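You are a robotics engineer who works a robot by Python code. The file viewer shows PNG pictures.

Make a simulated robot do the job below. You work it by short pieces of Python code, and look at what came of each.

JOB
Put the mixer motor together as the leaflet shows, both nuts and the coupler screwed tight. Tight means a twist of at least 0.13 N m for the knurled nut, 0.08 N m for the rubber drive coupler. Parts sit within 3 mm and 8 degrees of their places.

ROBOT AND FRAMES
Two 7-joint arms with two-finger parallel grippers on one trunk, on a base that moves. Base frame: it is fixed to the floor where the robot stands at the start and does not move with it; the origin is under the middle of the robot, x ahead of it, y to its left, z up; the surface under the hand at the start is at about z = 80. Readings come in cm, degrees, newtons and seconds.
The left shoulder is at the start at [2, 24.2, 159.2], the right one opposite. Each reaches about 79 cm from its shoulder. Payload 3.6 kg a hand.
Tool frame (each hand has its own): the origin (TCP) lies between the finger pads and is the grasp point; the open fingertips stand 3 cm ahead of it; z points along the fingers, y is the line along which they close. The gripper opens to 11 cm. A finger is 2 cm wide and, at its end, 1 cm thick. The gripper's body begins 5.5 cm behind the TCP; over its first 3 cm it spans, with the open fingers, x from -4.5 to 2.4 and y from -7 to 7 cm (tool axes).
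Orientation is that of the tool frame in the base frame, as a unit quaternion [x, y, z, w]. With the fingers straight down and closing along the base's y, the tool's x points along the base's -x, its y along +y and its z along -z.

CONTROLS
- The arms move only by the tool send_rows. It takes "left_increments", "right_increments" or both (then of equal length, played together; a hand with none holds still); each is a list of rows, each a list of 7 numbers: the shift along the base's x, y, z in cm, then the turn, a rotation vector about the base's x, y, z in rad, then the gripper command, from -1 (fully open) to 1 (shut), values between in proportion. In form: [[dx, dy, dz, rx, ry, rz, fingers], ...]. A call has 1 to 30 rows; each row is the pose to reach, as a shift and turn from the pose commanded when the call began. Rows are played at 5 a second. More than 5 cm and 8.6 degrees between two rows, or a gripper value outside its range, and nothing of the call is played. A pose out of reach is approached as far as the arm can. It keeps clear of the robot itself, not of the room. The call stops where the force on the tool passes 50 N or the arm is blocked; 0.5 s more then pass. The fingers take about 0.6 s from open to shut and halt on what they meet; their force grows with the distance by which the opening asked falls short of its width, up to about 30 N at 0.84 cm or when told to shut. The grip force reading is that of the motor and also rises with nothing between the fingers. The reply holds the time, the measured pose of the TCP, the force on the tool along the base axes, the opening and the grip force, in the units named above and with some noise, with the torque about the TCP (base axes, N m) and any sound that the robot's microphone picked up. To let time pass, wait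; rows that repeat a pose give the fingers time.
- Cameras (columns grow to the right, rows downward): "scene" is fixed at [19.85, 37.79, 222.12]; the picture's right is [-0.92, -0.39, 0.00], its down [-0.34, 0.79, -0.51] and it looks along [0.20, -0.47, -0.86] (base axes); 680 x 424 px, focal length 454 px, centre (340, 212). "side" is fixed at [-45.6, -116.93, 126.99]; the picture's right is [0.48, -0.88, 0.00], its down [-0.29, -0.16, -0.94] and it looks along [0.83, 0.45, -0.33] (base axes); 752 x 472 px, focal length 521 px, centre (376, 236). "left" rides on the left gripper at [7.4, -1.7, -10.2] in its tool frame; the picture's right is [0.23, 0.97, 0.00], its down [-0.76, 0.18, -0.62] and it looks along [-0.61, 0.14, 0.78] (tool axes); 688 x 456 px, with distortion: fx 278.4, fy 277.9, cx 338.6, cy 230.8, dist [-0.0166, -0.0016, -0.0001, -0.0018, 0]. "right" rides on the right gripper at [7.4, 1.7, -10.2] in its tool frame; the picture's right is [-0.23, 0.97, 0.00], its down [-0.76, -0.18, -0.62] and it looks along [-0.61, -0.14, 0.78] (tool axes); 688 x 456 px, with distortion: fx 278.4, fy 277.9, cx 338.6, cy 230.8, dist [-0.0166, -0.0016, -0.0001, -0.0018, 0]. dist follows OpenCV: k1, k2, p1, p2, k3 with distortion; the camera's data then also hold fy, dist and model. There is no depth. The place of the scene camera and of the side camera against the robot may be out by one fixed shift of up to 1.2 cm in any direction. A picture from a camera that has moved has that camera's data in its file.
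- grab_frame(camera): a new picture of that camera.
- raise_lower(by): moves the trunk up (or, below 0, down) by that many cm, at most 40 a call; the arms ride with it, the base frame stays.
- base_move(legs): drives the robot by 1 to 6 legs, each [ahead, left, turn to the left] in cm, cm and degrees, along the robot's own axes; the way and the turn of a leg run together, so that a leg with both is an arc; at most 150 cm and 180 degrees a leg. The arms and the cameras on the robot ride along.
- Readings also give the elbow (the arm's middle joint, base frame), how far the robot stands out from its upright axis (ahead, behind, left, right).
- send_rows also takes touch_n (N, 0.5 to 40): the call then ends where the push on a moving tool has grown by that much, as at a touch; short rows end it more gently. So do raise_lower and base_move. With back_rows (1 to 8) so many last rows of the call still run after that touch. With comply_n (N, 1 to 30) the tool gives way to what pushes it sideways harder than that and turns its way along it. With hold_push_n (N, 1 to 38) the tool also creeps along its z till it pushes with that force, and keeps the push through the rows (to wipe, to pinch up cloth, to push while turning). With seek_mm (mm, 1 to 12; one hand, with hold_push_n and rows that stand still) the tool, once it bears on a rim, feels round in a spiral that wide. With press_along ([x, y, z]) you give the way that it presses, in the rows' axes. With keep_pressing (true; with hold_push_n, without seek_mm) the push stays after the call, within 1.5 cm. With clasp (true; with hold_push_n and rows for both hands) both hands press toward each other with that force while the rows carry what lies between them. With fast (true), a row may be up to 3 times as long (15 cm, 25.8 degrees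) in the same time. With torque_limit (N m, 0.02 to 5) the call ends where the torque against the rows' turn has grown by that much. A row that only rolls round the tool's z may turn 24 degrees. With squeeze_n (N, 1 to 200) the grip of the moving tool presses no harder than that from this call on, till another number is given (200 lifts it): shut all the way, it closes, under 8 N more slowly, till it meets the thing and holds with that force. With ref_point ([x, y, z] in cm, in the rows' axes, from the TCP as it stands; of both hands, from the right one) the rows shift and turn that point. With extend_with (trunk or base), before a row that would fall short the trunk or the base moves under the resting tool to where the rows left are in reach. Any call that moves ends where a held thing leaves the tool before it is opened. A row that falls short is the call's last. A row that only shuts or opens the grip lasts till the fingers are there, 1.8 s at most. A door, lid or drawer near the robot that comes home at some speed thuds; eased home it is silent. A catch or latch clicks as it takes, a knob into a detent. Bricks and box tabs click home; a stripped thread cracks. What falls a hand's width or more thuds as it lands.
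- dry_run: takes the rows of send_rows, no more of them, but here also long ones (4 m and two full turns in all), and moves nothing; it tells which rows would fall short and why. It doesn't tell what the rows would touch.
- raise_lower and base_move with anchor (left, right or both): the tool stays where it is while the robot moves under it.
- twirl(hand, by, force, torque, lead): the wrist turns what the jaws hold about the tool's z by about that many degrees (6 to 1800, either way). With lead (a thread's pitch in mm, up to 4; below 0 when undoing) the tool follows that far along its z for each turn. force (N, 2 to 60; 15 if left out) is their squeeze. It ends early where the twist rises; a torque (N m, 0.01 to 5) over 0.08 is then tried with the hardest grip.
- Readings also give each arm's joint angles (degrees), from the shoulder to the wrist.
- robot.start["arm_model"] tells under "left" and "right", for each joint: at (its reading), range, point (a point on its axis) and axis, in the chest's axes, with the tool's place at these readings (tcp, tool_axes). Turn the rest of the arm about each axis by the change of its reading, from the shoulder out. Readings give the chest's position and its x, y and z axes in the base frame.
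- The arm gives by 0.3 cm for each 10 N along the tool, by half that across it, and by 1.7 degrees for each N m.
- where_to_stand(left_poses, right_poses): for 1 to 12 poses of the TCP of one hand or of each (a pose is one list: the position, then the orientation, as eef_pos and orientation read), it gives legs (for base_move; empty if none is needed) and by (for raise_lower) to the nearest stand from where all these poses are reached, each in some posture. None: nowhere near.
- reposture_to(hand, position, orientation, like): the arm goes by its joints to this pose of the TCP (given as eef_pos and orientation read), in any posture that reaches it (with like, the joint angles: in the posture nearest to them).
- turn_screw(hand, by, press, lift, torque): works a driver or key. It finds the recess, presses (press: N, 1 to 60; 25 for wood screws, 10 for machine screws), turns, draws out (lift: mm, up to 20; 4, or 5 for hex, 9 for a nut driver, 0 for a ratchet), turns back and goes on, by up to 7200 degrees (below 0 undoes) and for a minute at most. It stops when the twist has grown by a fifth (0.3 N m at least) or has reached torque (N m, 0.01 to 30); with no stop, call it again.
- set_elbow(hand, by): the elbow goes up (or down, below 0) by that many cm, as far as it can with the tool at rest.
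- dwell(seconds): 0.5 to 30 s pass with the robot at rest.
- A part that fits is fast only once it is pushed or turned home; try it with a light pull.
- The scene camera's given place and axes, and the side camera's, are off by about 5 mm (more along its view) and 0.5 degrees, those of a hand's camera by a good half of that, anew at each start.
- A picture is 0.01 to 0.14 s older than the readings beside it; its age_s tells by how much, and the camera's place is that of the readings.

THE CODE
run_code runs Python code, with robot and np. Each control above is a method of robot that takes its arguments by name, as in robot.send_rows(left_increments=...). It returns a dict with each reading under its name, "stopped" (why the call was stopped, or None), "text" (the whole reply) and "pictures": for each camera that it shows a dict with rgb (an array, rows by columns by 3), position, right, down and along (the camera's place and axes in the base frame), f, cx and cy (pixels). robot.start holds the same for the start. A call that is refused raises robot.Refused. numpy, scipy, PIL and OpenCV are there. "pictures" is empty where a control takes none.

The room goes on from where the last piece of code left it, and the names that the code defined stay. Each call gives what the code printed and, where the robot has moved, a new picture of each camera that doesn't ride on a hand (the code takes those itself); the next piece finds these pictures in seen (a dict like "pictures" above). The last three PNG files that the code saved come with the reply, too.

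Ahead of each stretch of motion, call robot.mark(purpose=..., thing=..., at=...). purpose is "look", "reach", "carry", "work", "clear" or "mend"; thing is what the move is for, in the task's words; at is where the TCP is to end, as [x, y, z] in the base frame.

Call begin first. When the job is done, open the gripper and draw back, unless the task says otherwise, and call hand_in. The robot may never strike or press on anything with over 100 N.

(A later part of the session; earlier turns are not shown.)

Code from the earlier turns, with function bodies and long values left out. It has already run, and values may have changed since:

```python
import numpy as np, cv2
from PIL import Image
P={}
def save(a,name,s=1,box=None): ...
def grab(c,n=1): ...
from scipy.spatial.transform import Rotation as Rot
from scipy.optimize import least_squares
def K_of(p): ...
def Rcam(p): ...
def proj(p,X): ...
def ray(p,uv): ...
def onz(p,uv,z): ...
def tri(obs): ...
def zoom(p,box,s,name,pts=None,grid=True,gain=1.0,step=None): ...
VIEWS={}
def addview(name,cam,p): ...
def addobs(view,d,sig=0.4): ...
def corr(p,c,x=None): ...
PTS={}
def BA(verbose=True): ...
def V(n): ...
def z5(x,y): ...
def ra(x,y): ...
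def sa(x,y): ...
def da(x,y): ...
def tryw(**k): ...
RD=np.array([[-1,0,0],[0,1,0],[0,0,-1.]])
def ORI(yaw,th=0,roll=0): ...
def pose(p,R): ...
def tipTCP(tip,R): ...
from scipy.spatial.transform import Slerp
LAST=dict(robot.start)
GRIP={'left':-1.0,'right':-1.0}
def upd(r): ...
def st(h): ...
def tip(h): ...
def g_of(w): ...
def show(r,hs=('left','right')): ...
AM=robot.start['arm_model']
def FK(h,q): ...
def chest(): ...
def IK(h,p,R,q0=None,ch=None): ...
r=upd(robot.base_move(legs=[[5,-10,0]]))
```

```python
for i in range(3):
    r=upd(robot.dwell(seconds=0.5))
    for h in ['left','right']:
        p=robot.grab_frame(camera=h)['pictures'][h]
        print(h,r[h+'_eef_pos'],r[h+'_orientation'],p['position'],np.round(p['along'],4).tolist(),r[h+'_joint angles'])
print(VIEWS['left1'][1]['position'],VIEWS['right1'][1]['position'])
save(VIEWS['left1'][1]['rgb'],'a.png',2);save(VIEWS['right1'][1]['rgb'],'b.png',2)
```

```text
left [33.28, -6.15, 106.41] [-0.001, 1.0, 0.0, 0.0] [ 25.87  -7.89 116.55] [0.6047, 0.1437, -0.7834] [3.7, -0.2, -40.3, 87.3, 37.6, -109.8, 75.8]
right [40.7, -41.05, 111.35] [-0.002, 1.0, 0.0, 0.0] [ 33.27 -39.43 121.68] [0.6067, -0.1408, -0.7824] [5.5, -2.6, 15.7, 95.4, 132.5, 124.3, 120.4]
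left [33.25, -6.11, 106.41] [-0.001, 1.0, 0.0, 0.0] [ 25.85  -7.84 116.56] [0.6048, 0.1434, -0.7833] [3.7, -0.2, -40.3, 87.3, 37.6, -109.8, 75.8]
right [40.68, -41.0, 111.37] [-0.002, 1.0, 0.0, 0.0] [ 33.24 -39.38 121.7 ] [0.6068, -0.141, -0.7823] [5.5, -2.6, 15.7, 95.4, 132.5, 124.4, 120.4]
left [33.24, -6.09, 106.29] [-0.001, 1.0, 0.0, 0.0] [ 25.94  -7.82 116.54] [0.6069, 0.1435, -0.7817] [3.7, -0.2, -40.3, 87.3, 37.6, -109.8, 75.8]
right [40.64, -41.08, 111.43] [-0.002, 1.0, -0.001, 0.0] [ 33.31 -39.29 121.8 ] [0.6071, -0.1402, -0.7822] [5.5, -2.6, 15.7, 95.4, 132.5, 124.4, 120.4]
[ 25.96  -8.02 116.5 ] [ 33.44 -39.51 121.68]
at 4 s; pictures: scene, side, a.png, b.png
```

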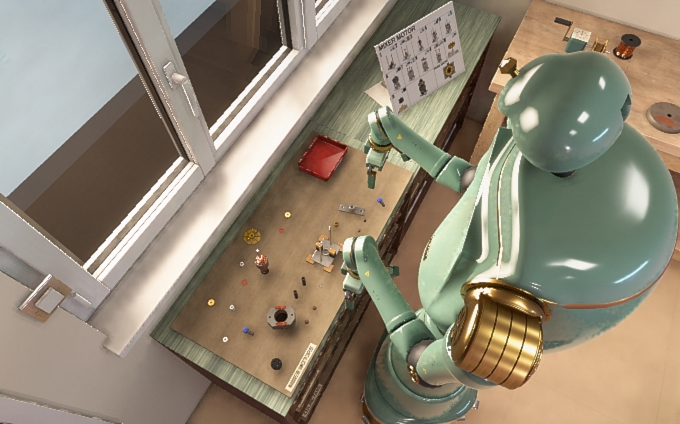

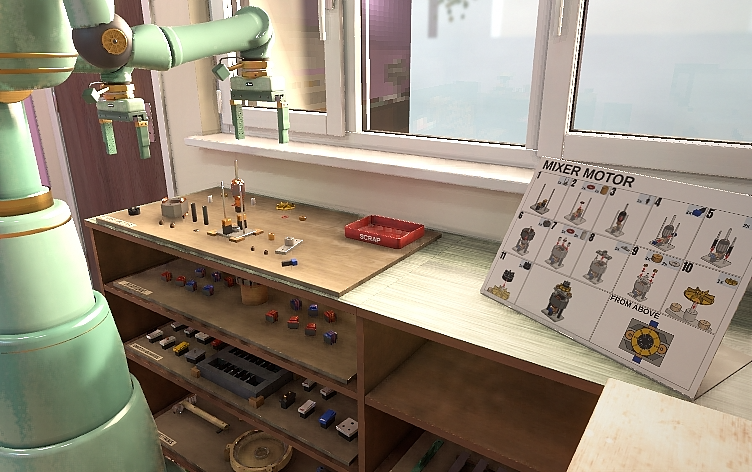

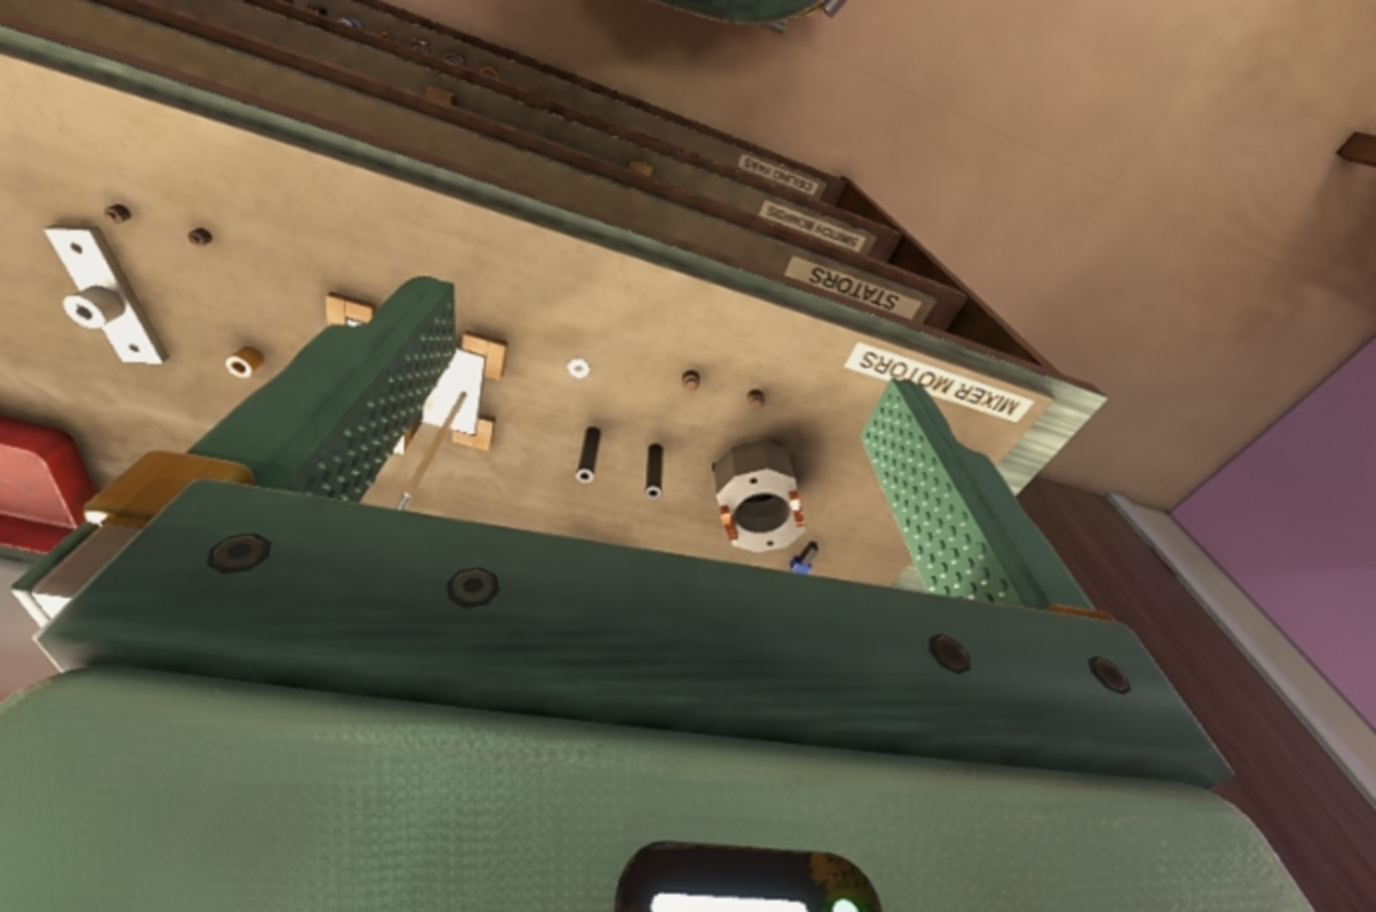

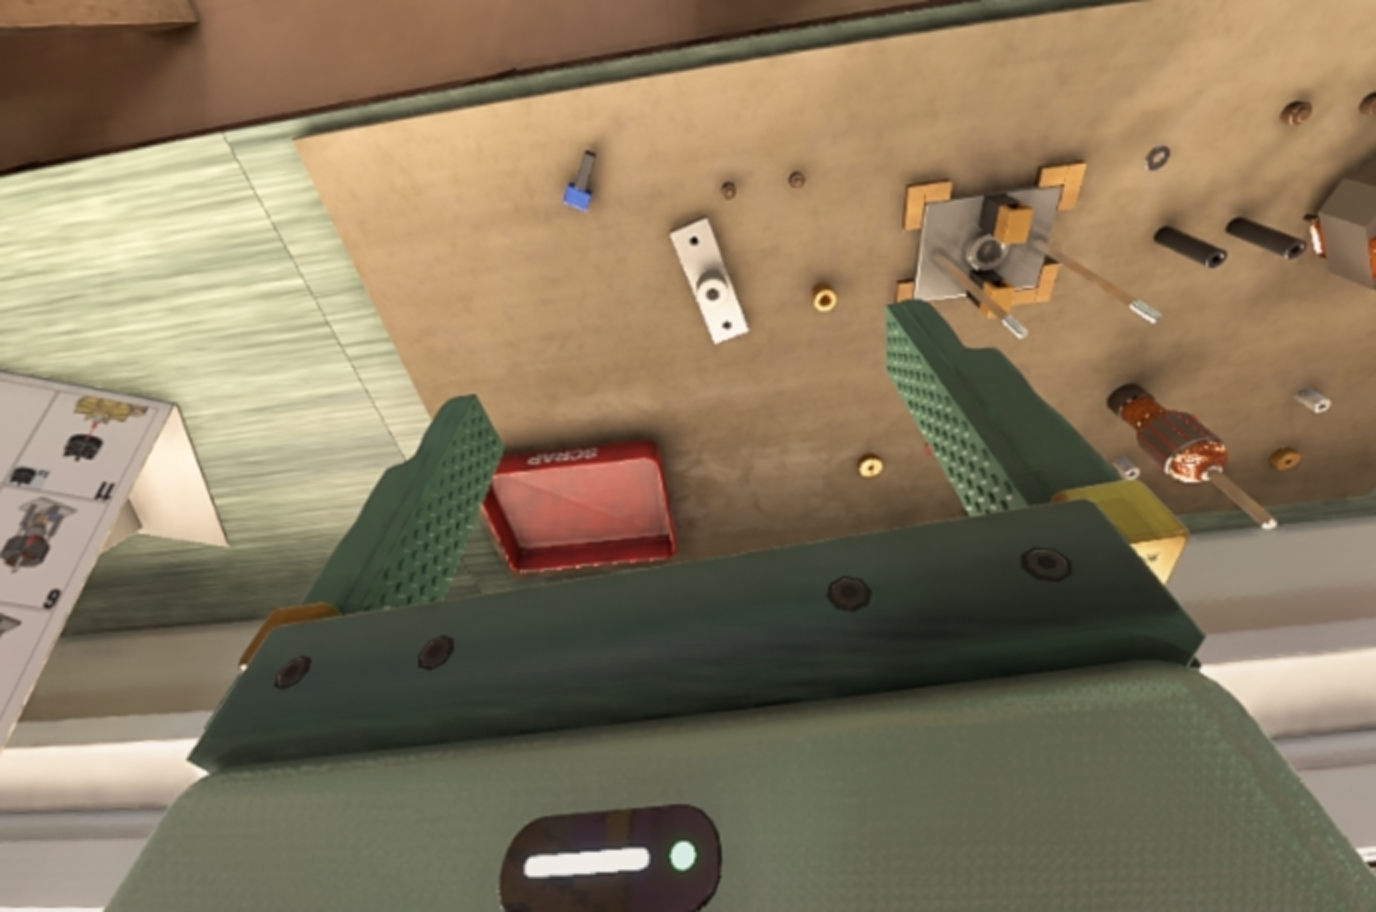

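```python
for h in ['left','right']: addview(h+'1',h,grab(h,12))
R1=VIEWS['right1'][1]
zoom(R1,(430,60,600,190),9,'a.png',gain=1.2)
zoom(R1,(530,170,688,280),9,'b.png',gain=1.3)
save(np.rot90(R1['rgb'][180:370,0:100],2).copy(),'c.png',7)
```

```text
at 4 s; pictures: a.png, b.png, c.png
```

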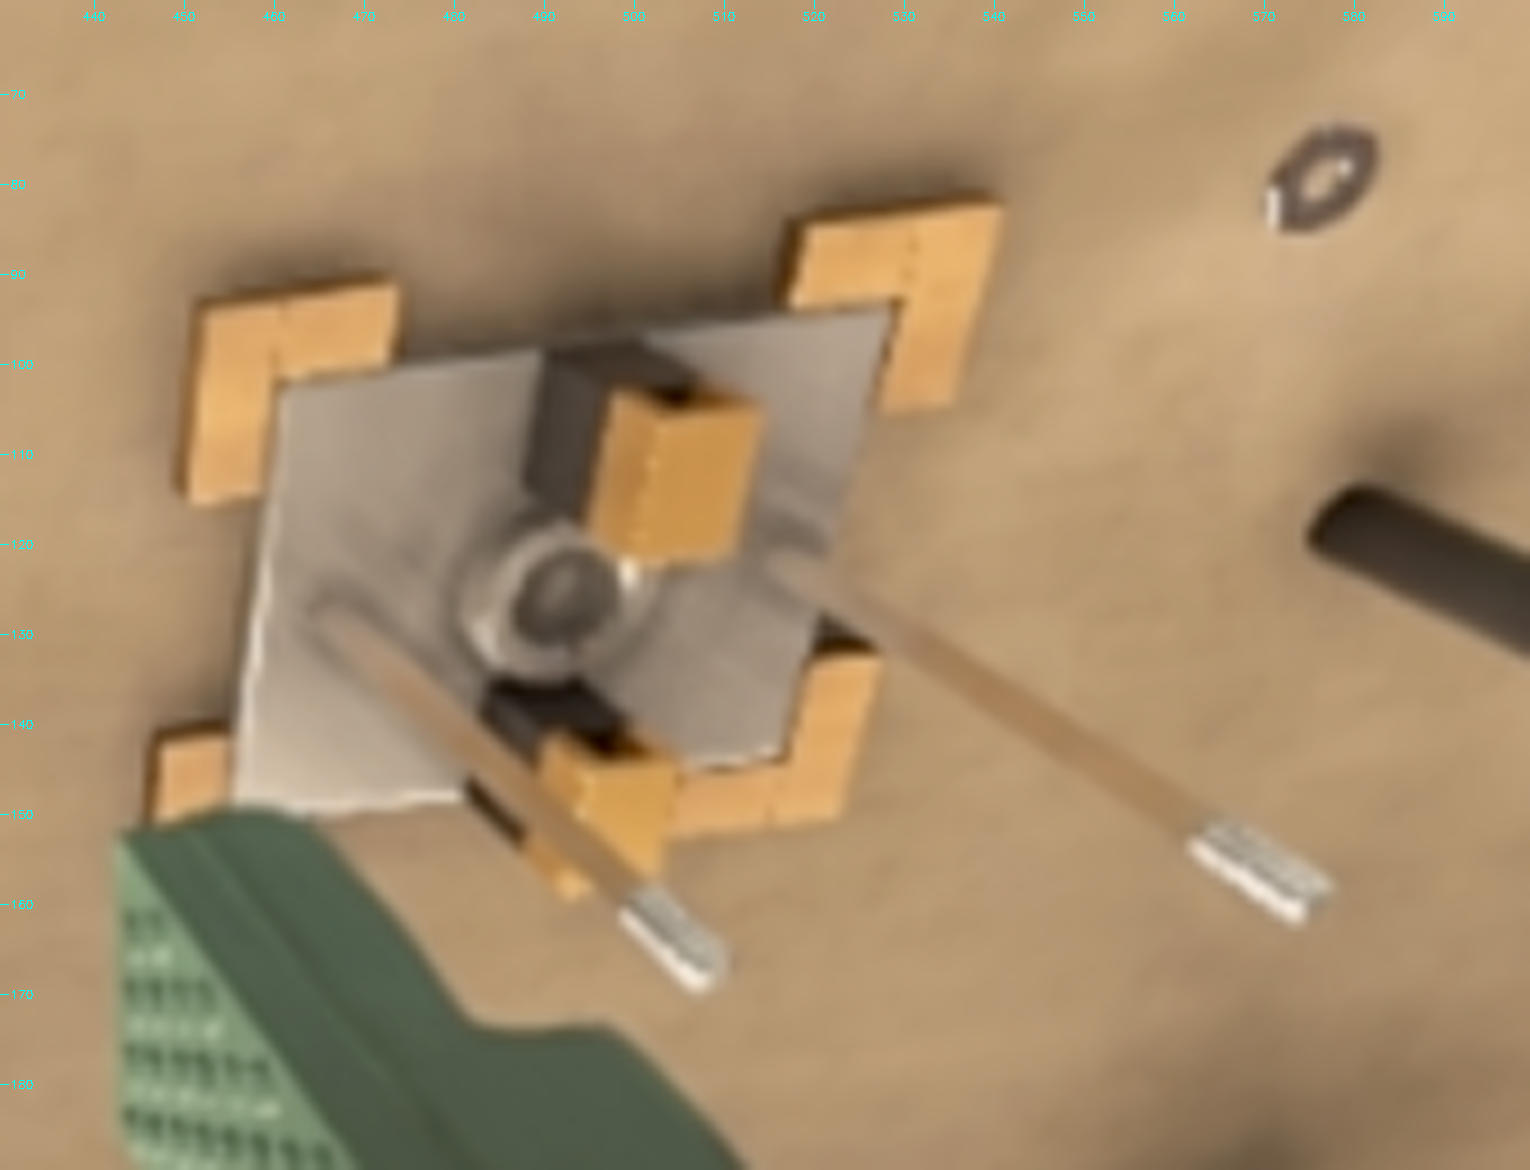

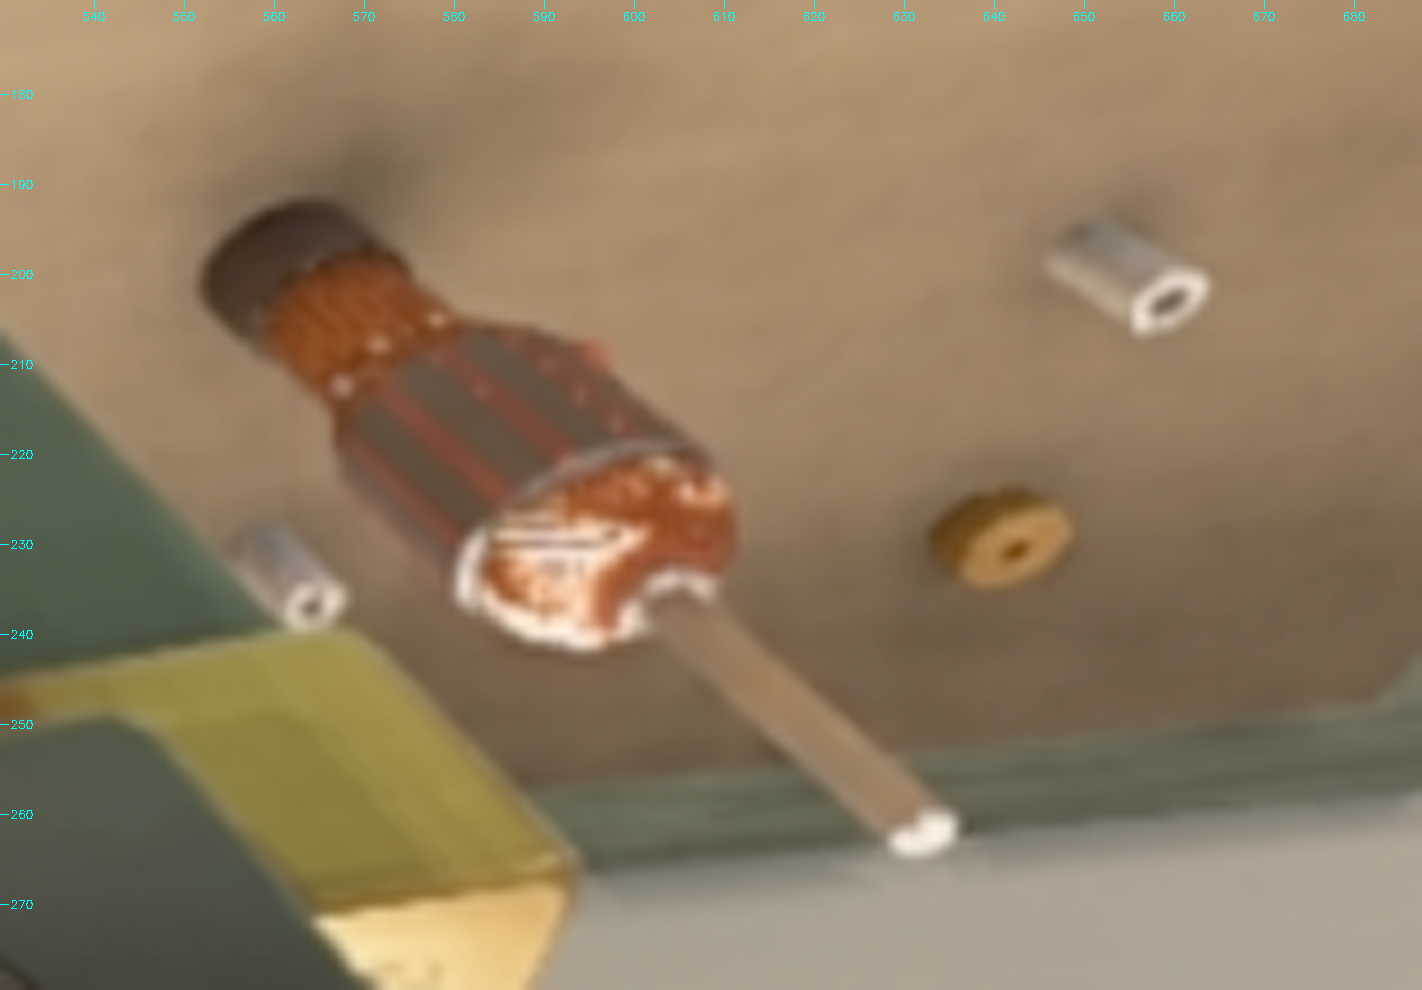

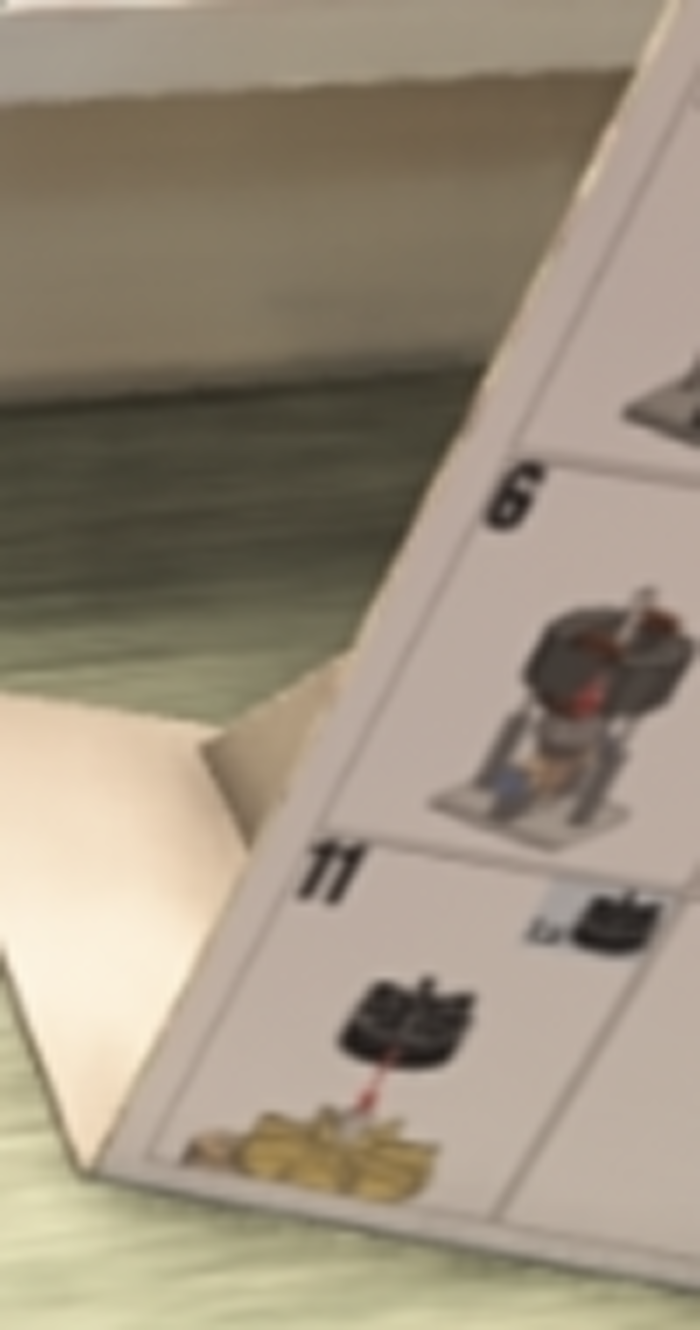

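```python
from scipy.ndimage import gaussian_filter1d
CMD={h:st(h) for h in('left','right')}
def sync(h): CMD[h]=st(h)
def ctip(h): p,R=CMD[h]; return p+3*R[:,2]
def dense(h,wps,v,w,blend):
    # wps: list of (tip,R,grip); None keeps the last
    T=[ctip(h)];Rs=[CMD[h][1]];G=[GRIP[h]]
    for t,R,g in wps:
        T.append(T[-1] if t is None else np.array(t,float)); Rs.append(Rs[-1] if R is None else R); G.append(G[-1] if g is None else g)
    s=[0]
    for i in range(1,len(T)):
        a=np.degrees(Rot.from_matrix(Rs[i]@Rs[i-1].T).magnitude())
        d=max(np.linalg.norm(T[i]-T[i-1]),np.linalg.norm(T[i]-3*Rs[i][:,2]-T[i-1]+3*Rs[i-1][:,2]))
        s.append(s[-1]+max(d/v,a/w,abs(G[i]-G[i-1])/0.8,1e-3))
    s=np.array(s);u=np.linspace(0,s[-1],400)
    X=np.stack([np.interp(u,s,np.array(T)[:,k]) for k in range(3)],1); g=np.interp(u,s,G)
    Q=Slerp(s,Rot.from_matrix(Rs))(np.clip(u,0,s[-1])).as_quat()
    for i in range(1,400):
        if Q[i]@Q[i-1]<0:Q[i]*=-1
    if len(T)>2 and blend>0:
        sg=min(blend/s[-1]*400,40); n=200
        def sm(A):
            B=np.r_[2*A[0]-A[n:0:-1],A,2*A[-1]-A[-2:-n-2:-1]]; return gaussian_filter1d(B,sg,axis=0)[n:-n]
        X=sm(X);Q=sm(Q)
    return s[-1],X,Q,g
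def plan(left=None,right=None,v=3.6,w=7.6,blend=0.5,hold=0,ease=True):
    D_={h:dense(h,wp,v,w,blend) for h,wp in(('left',left),('right',right)) if wp}
    L=max(d[0] for d in D_.values()); r=min(2.0,L) if ease else 0
    N=max(1,int(np.ceil(L+r))); t=np.linspace(0,1,1001)
    vel=np.minimum(1,np.minimum(t,1-t)*N/max(r,1e-6)+1e-6) if ease else np.ones_like(t)
    c=np.cumsum(vel);c=(c-c[0])/(c[-1]-c[0]); f=np.interp(np.arange(1,N+1)/N,t,c)*399
    out={}
    for h,(l,X,Q,g) in D_.items():
        o=[]
        for k in f:
            x=np.array([np.interp(k,np.arange(400),X[:,j]) for j in range(3)]); q=np.array([np.interp(k,np.arange(400),Q[:,j]) for j in range(4)])
            R=Rot.from_quat(q).as_matrix(); o.append((x-3*R[:,2],R,float(np.interp(k,np.arange(400),g))))
        out[h]=o+[o[-1]]*hold
    return out
def rows_of(h,o,base=None):
    p0,R0_=base or CMD[h]
    return [[*map(float,p-p0),*map(float,Rot.from_matrix(R@R0_.T).as_rotvec()),float(np.clip(g,-1,1))] for p,R,g in o]
def dry(**k):
    pl=plan(**k); n=len(next(iter(pl.values()))); idx=np.unique(np.linspace(0,n-1,min(n,30)).round().astype(int))
    r=robot.dry_run(**{h+'_increments':rows_of(h,[o[i] for i in idx]) for h,o in pl.items()}); print(n,'rows;',r['text']); return r
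def go(left=None,right=None,v=3.6,w=7.6,blend=0.5,hold=0,ease=True,quiet=False,**kw):
    pl=plan(left,right,v,w,blend,hold,ease); n=len(next(iter(pl.values()))); nc=int(np.ceil(n/30)); m=int(np.ceil(n/nc))
    for i in range(0,n,m):
        r=upd(robot.send_rows(**{h+'_increments':rows_of(h,o[i:i+m]) for h,o in pl.items()},**kw))
        for h,o in pl.items():
            p,R,g=o[min(i+m,n)-1]; CMD[h]=(p,R); GRIP[h]=g
            if r['stopped'] or 'hold_push_n' in kw or 'comply_n' in kw: sync(h)
        if r['stopped']: break
    if not quiet:
        show(r,tuple(pl))
        for h in pl: print('  err',h,st(h)[0]-CMD[h][0],np.degrees(Rot.from_matrix(st(h)[1]@CMD[h][1].T).as_rotvec()))
    return r
RB=ORI(175,-27)
wr=[([46.5,-37,102],ORI(88,-13),g_of(7)),([50.5,-32.7,97],RB,g_of(5))]
wl=[([46,-2,106],ORI(-30,10),g_of(8))]
dry(left=wl,right=wr)
for h,w_ in(('left',wl),('right',wr)):
    q=None
    for t,R,g in w_:
        q,e,el=IK(h,tipTCP(t,R),R,q); print(h,q,e,el)
```

```text
26 rows; every row is in reach
left [ 19.74   8.52 -41.76  80.04  46.58 -95.61  37.43] 0.000706393268315094 [ 19.54  17.05 130.57]
right [ 16.33   2.68  -8.15  66.78 140.19 102.15  68.26] 0.0007450264845031574 [ 18.64 -35.05 130.04]
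right [  8.47   3.75 -10.92  63.29 163.    52.39   4.55] 0.0036414335182172694 [ 14.53 -35.5  128.75]
at 4 s; pictures: scene, side
```

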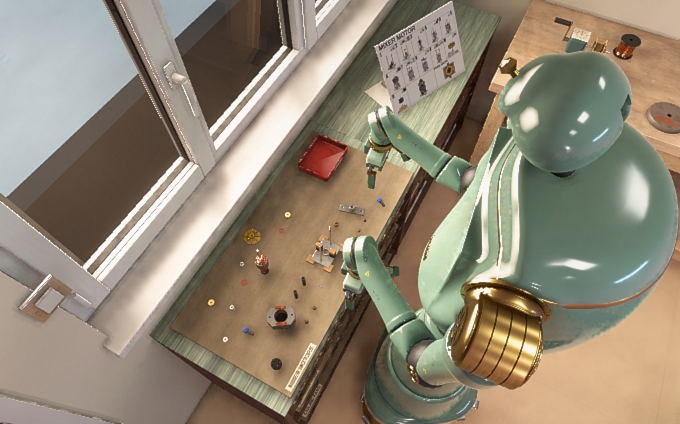

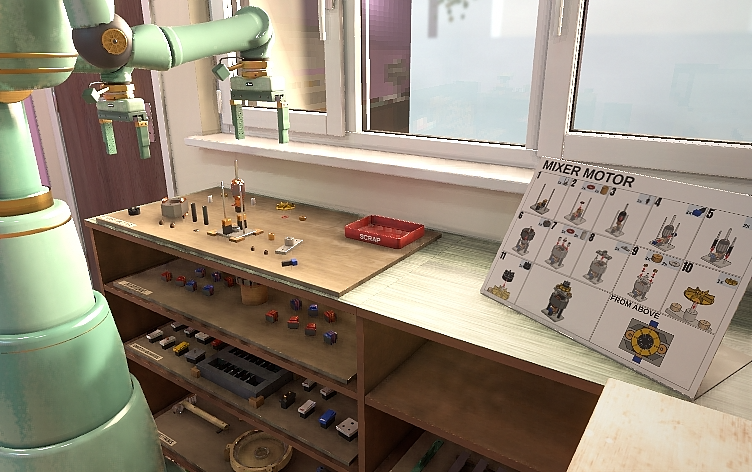

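```python
robot.mark(purpose="reach",thing="bronze bush",at=[49.3,-32.6,99.7])
r=go(left=wl,right=wr)
for h in ['left','right']: addview(h+'2',h,grab(h,8))
r=upd(robot.raise_lower(by=-40,anchor="both")); show(r); print(chest(),r['stands out'],r['trunk travel left (down, up)'])
for h in ['left','right']: addview(h+'3',h,grab(h,8))
save(VIEWS['left3'][1]['rgb'],'a.png',2);save(VIEWS['right3'][1]['rgb'],'b.png',2)
```

```text
t 10.0 stopped: None
  left tcp [ 45.66  -1.69 109.04] tip [ 46.11  -1.95 106.09] z [ 0.15 -0.09 -0.98] y [ 0.5   0.87 -0.  ] F [0.4, -0.7, 0.3] T [-0.02, 0.01, 0.01] w 8.03 gf 0.1 
     q [20.4, 8.9, -42.6, 79.9, 47.2, -95.4, 38.0] elb [19.85, 17.07, 130.66]
  right tcp [ 49.   -32.3   99.68] tip [ 50.36 -32.43  97.01] z [ 0.45 -0.04 -0.89] y [-0.09 -1.    0.  ] F [-0.5, -0.7, 0.2] T [-0.03, 0.01, 0.0] w 5.05 gf 0.1 
     q [8.9, 5.8, -14.9, 63.5, 163.6, 52.7, 8.5] elb [14.77, -36.48, 128.59]
  | left joints allow a turn about the tool's z of: [230.0, -80.0]
  | right joints allow a turn about the tool's z of: [50.0, -180.0]
  err left [0.11 0.05 0.09] [-0.04  0.03 -0.03]
  err right [-0.14  0.28  0.01] [-0.14 -0.09 -0.34]
t 12.9 stopped: None
  left tcp [ 45.68  -1.73 109.17] tip [ 46.13  -2.   106.22] z [ 0.15 -0.09 -0.98] y [ 0.5   0.87 -0.  ] F [-0.4, -0.2, -0.7] T [0.05, -0.01, 0.01] w 8.03 gf 0.1 
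     q [23.7, 5.1, -32.5, 105.5, 74.7, -144.5, 65.7] elb [21.81, 15.7, 115.42]
  right tcp [ 49.12 -32.37  99.73] tip [ 50.48 -32.5   97.06] z [ 0.45 -0.04 -0.89] y [-0.09 -1.    0.  ] F [0.4, 0.6, 0.4] T [0.0, -0.01, -0.02] w 5.05 gf 0.0 
     q [7.1, 16.4, -19.6, 102.2, 157.3, 93.2, -0.1] elb [13.7, -41.9, 113.52]
  | left hand out of reach, approached as far as the arm can: row 1
(array([  5.5 ,  -9.75, 143.1 ]), array([[ 1.  , -0.  ,  0.02],
       [ 0.  ,  1.  ,  0.  ],
       [-0.02,  0.  ,  1.  ]])) [47.7, 31.8, 31.8, 38.7] [-54.3, 22.0]
at 13 s; pictures: scene, side, a.png, b.png
```

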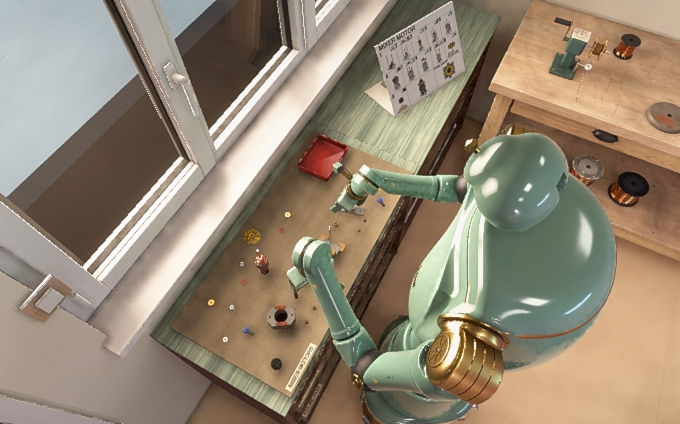

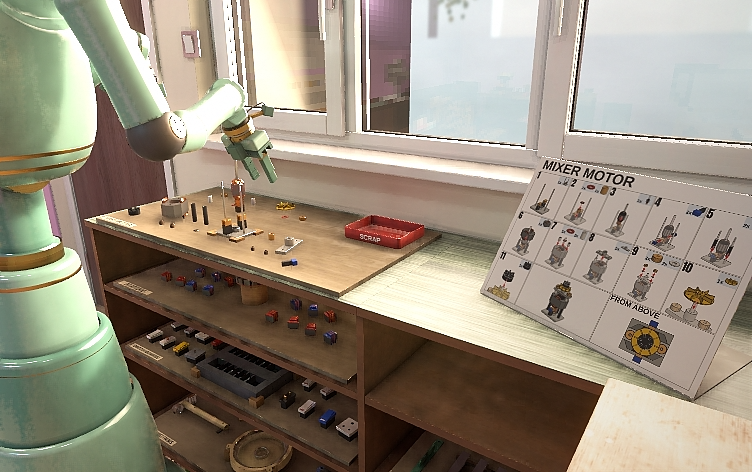

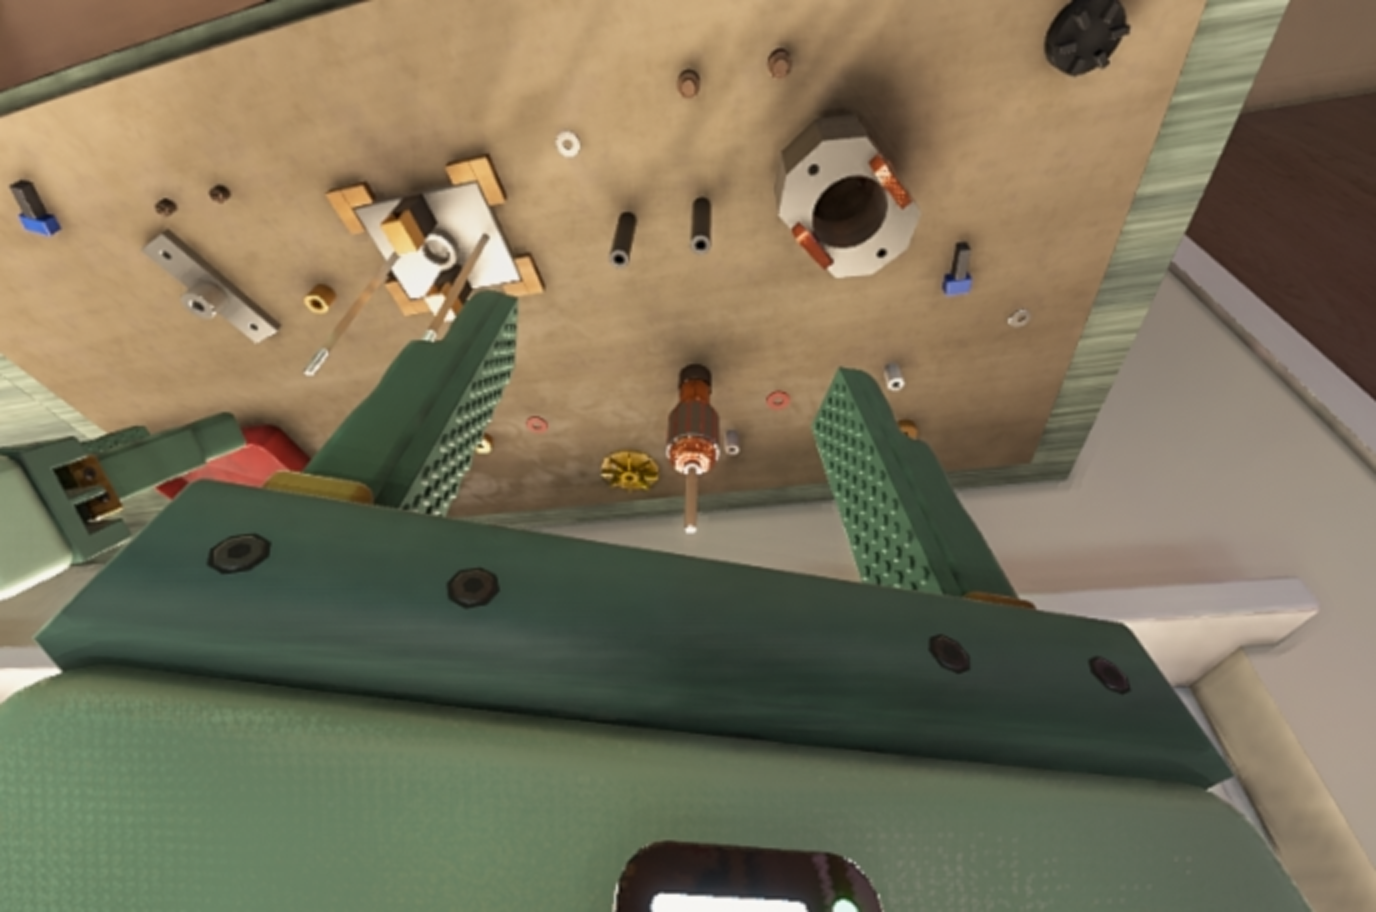

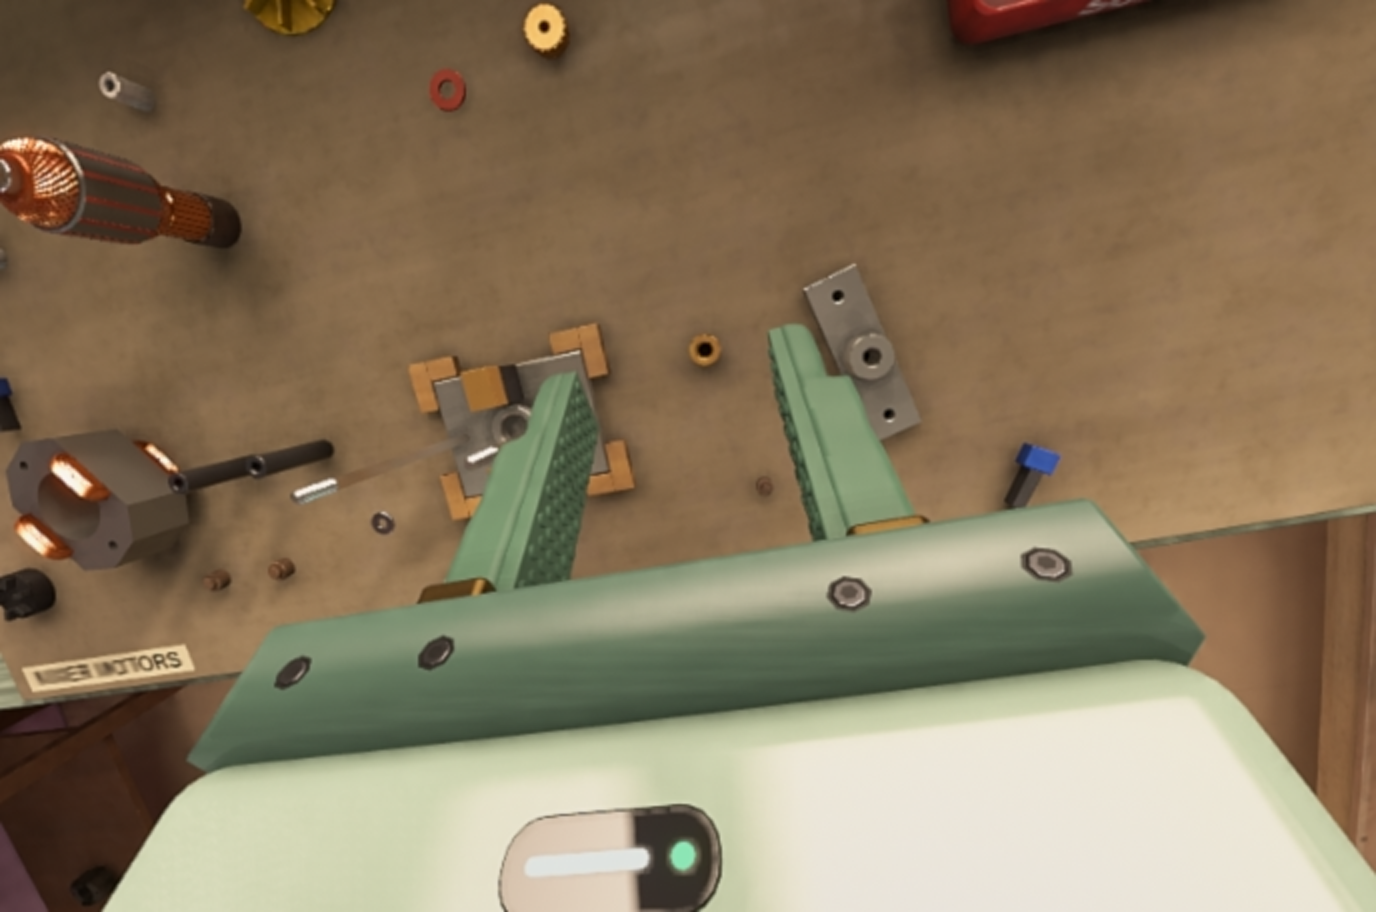

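```python
from scipy.ndimage import map_coordinates, gaussian_filter
from scipy.optimize import minimize
from scipy.sparse import lil_matrix
def rect(p,C,half=1.8,ppc=60,ax=None):
    # top-down patch: +x up, +y left
    n=int(2*half*ppc); a=(np.arange(n)-(n-1)/2)/ppc
    A,B=np.meshgrid(a,a,indexing='ij')
    e1,e2=(np.array([-1,0,0.]),np.array([0,-1,0.])) if ax is None else ax
    X=np.asarray(C)+A.reshape(-1,1)*e1+B.reshape(-1,1)*e2
    uv=proj(p,X).reshape(n,n,2).astype(np.float32)
    return cv2.remap(p['rgb'],uv[...,0],uv[...,1],cv2.INTER_CUBIC)
def samp(img,uv): return np.stack([map_coordinates(img[...,k],[uv[:,1],uv[:,0]],order=1,mode='nearest') for k in range(3)],1)
def fitc(p,C,radii,search=0.35,arc=None,freer=True,d=None):
    # centre of level concentric circles at height C[2]
    C=np.array(C,float); u0=proj(p,C)[0]; 
    x0,y0=int(u0[0])-120,int(u0[1])-120
    sub=cv2.getRectSubPix(p['rgb'],(241,241),(x0+120,y0+120)).astype(np.float32)
    UP=3; sub=cv2.resize(sub,None,fx=UP,fy=UP,interpolation=cv2.INTER_CUBIC); sub=np.sqrt(np.clip(sub,1,255))*16
    th=np.radians(np.arange(0,360,7.5) if arc is None else np.concatenate([np.arange(a,b,5.) for a,b in arc])); E=np.c_[np.cos(th),np.sin(th),0*th]
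    pxcm=np.linalg.norm(C-p['position'])/p['f']; dd=d or 0.7*pxcm
    def sc(c,rs):
        X=np.concatenate([c+E*(r+s*dd) for r in rs for s in(-1,1)])
        v=samp(sub,(proj(p,X)-[x0,y0]+.5)*UP-.5).reshape(len(rs),2,len(th),3)
        return np.sum(np.mean(np.linalg.norm(v[:,0]-v[:,1],axis=2)**0.6,axis=1))
    best=max(((sc(C+[a,b,0],radii),a,b) for a in np.arange(-search,search+.01,0.06) for b in np.arange(-search,search+.01,0.06)))
    n=len(radii)
    f=lambda x:-sc(C+[x[0],x[1],0],np.array(radii)+(x[2:] if freer else 0))+(np.sum((x[2:]/0.15)**2) if freer else 0)
    x=np.r_[best[1],best[2],np.zeros(n if freer else 0)]
    s=minimize(f,x,method='Nelder-Mead',options=dict(initial_simplex=np.vstack([x,x+0.03*np.eye(len(x))]),xatol=1e-3,fatol=1e-3))
    return C+[s.x[0],s.x[1],0], np.array(radii)+(s.x[2:] if freer else 0), -s.fun/n
def patch(p,C,circ=(),half=1.8,ppc=60,label='',gain=1.2):
    a=rect(p,C,half,ppc); a=np.ascontiguousarray((255*(a/255.)**(1/gain)).astype(np.uint8)); n=a.shape[0]
    for c,rs in circ:
        for r in rs:
            for t in np.radians(np.arange(0,360,15)):
                cv2.circle(a,(int(round((n-1)/2-(c[1]+r*np.sin(t)-C[1])*ppc)),int(round((n-1)/2-(c[0]+r*np.cos(t)-C[0])*ppc))),1,(0,255,0),-1)
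        cv2.circle(a,(int(round((n-1)/2-(c[1]-C[1])*ppc)),int(round((n-1)/2-(c[0]-C[0])*ppc))),1,(0,255,255),-1)
    cv2.putText(a,label,(2,12),0,.42,(0,255,255),1); return a
def montage(L,name,cols=7):
    h=max(a.shape[0] for a in L);w=max(a.shape[1] for a in L); rws=(len(L)+cols-1)//cols
    M=np.zeros((rws*h,min(cols,len(L))*w,3),np.uint8)
    for i,a in enumerate(L): M[i//cols*h:i//cols*h+a.shape[0],i%cols*w:i%cols*w+a.shape[1]]=a
    Image.fromarray(M).save(name)
PTS['redB']=np.array([70.68,-1.48,81.25]); PTS['seat']=np.array([50.06,-21.36,82.94])
RAD=dict(redA=[.43,.88],redB=[.43,.88],swA=[.28,.72],swB=[.28,.72],bush=[.41,.78],nutA=[.25,1.03],nutB=[.25,1.03],boss=[.43,1.05],brF=[.28],brN=[.28],stF=[.28],stN=[.28],bspA=[.28,.5],bspB=[.28,.5],wspA=[.28,.6],wspB=[.28,.6],seat=[.8,1.08])
FIT={}
def autofit(v,names,search=.35):
    p=V(v); L=[]
    for k in names:
        c,rs,s=fitc(p,PTS[k],RAD[k],search); FIT[v,k]=(proj(p,c)[0],rs,s); L.append(patch(p,PTS[k],[(c,rs)],half=1.6,label=f'{v} {k} {s:.0f}'))
    return L
L=autofit('right3',['redA','nutA','bush','boss','brF','brN','swA','bspA','bspB','wspA','stF','stN','seat'])
L+=autofit('left3',['redA','redB','bush','boss','brF','brN','swA','swB','bspA','bspB','wspA','wspB','stF','stN','seat'])
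L+=autofit('right1',['nutA','nutB','bush','boss','brF','brN','swA','bspA','bspB','wspA','wspB','seat'])
L+=autofit('left1',['bush','boss','brF','brN','swA','bspA','bspB','stF','stN'])
montage(L,'a.png',8)
for k,v in FIT.items():
    if k[0] in('right3','left3'): print(k,v[1])
```

```text
('right3', 'redA') [0.37 0.91]
('right3', 'nutA') [0.24 1.02]
('right3', 'bush') [0.35 0.79]
('right3', 'boss') [0.4 1.1]
('right3', 'brF') [0.23]
('right3', 'brN') [0.22]
('right3', 'swA') [0.31 0.68]
('right3', 'bspA') [0.19 0.47]
('right3', 'bspB') [0.2  0.44]
('right3', 'wspA') [0.27 0.63]
('right3', 'stF') [0.2]
('right3', 'stN') [0.21]
('right3', 'seat') [0.89 0.98]
('left3', 'redA') [0.49 0.87]
('left3', 'redB') [0.49 0.87]
('left3', 'bush') [0.35 0.8 ]
('left3', 'boss') [0.37 1.08]
('left3', 'brF') [0.24]
('left3', 'brN') [0.24]
('left3', 'swA') [0.29 0.71]
('left3', 'swB') [0.26 0.77]
('left3', 'bspA') [0.24 0.45]
('left3', 'bspB') [0.24 0.44]
('left3', 'wspA') [0.24 0.65]
('left3', 'wspB') [0.22 0.66]
('left3', 'stF') [0.2]
('left3', 'stN') [0.25]
('left3', 'seat') [0.84 1.17]
at 13 s; pictures: a.png
```

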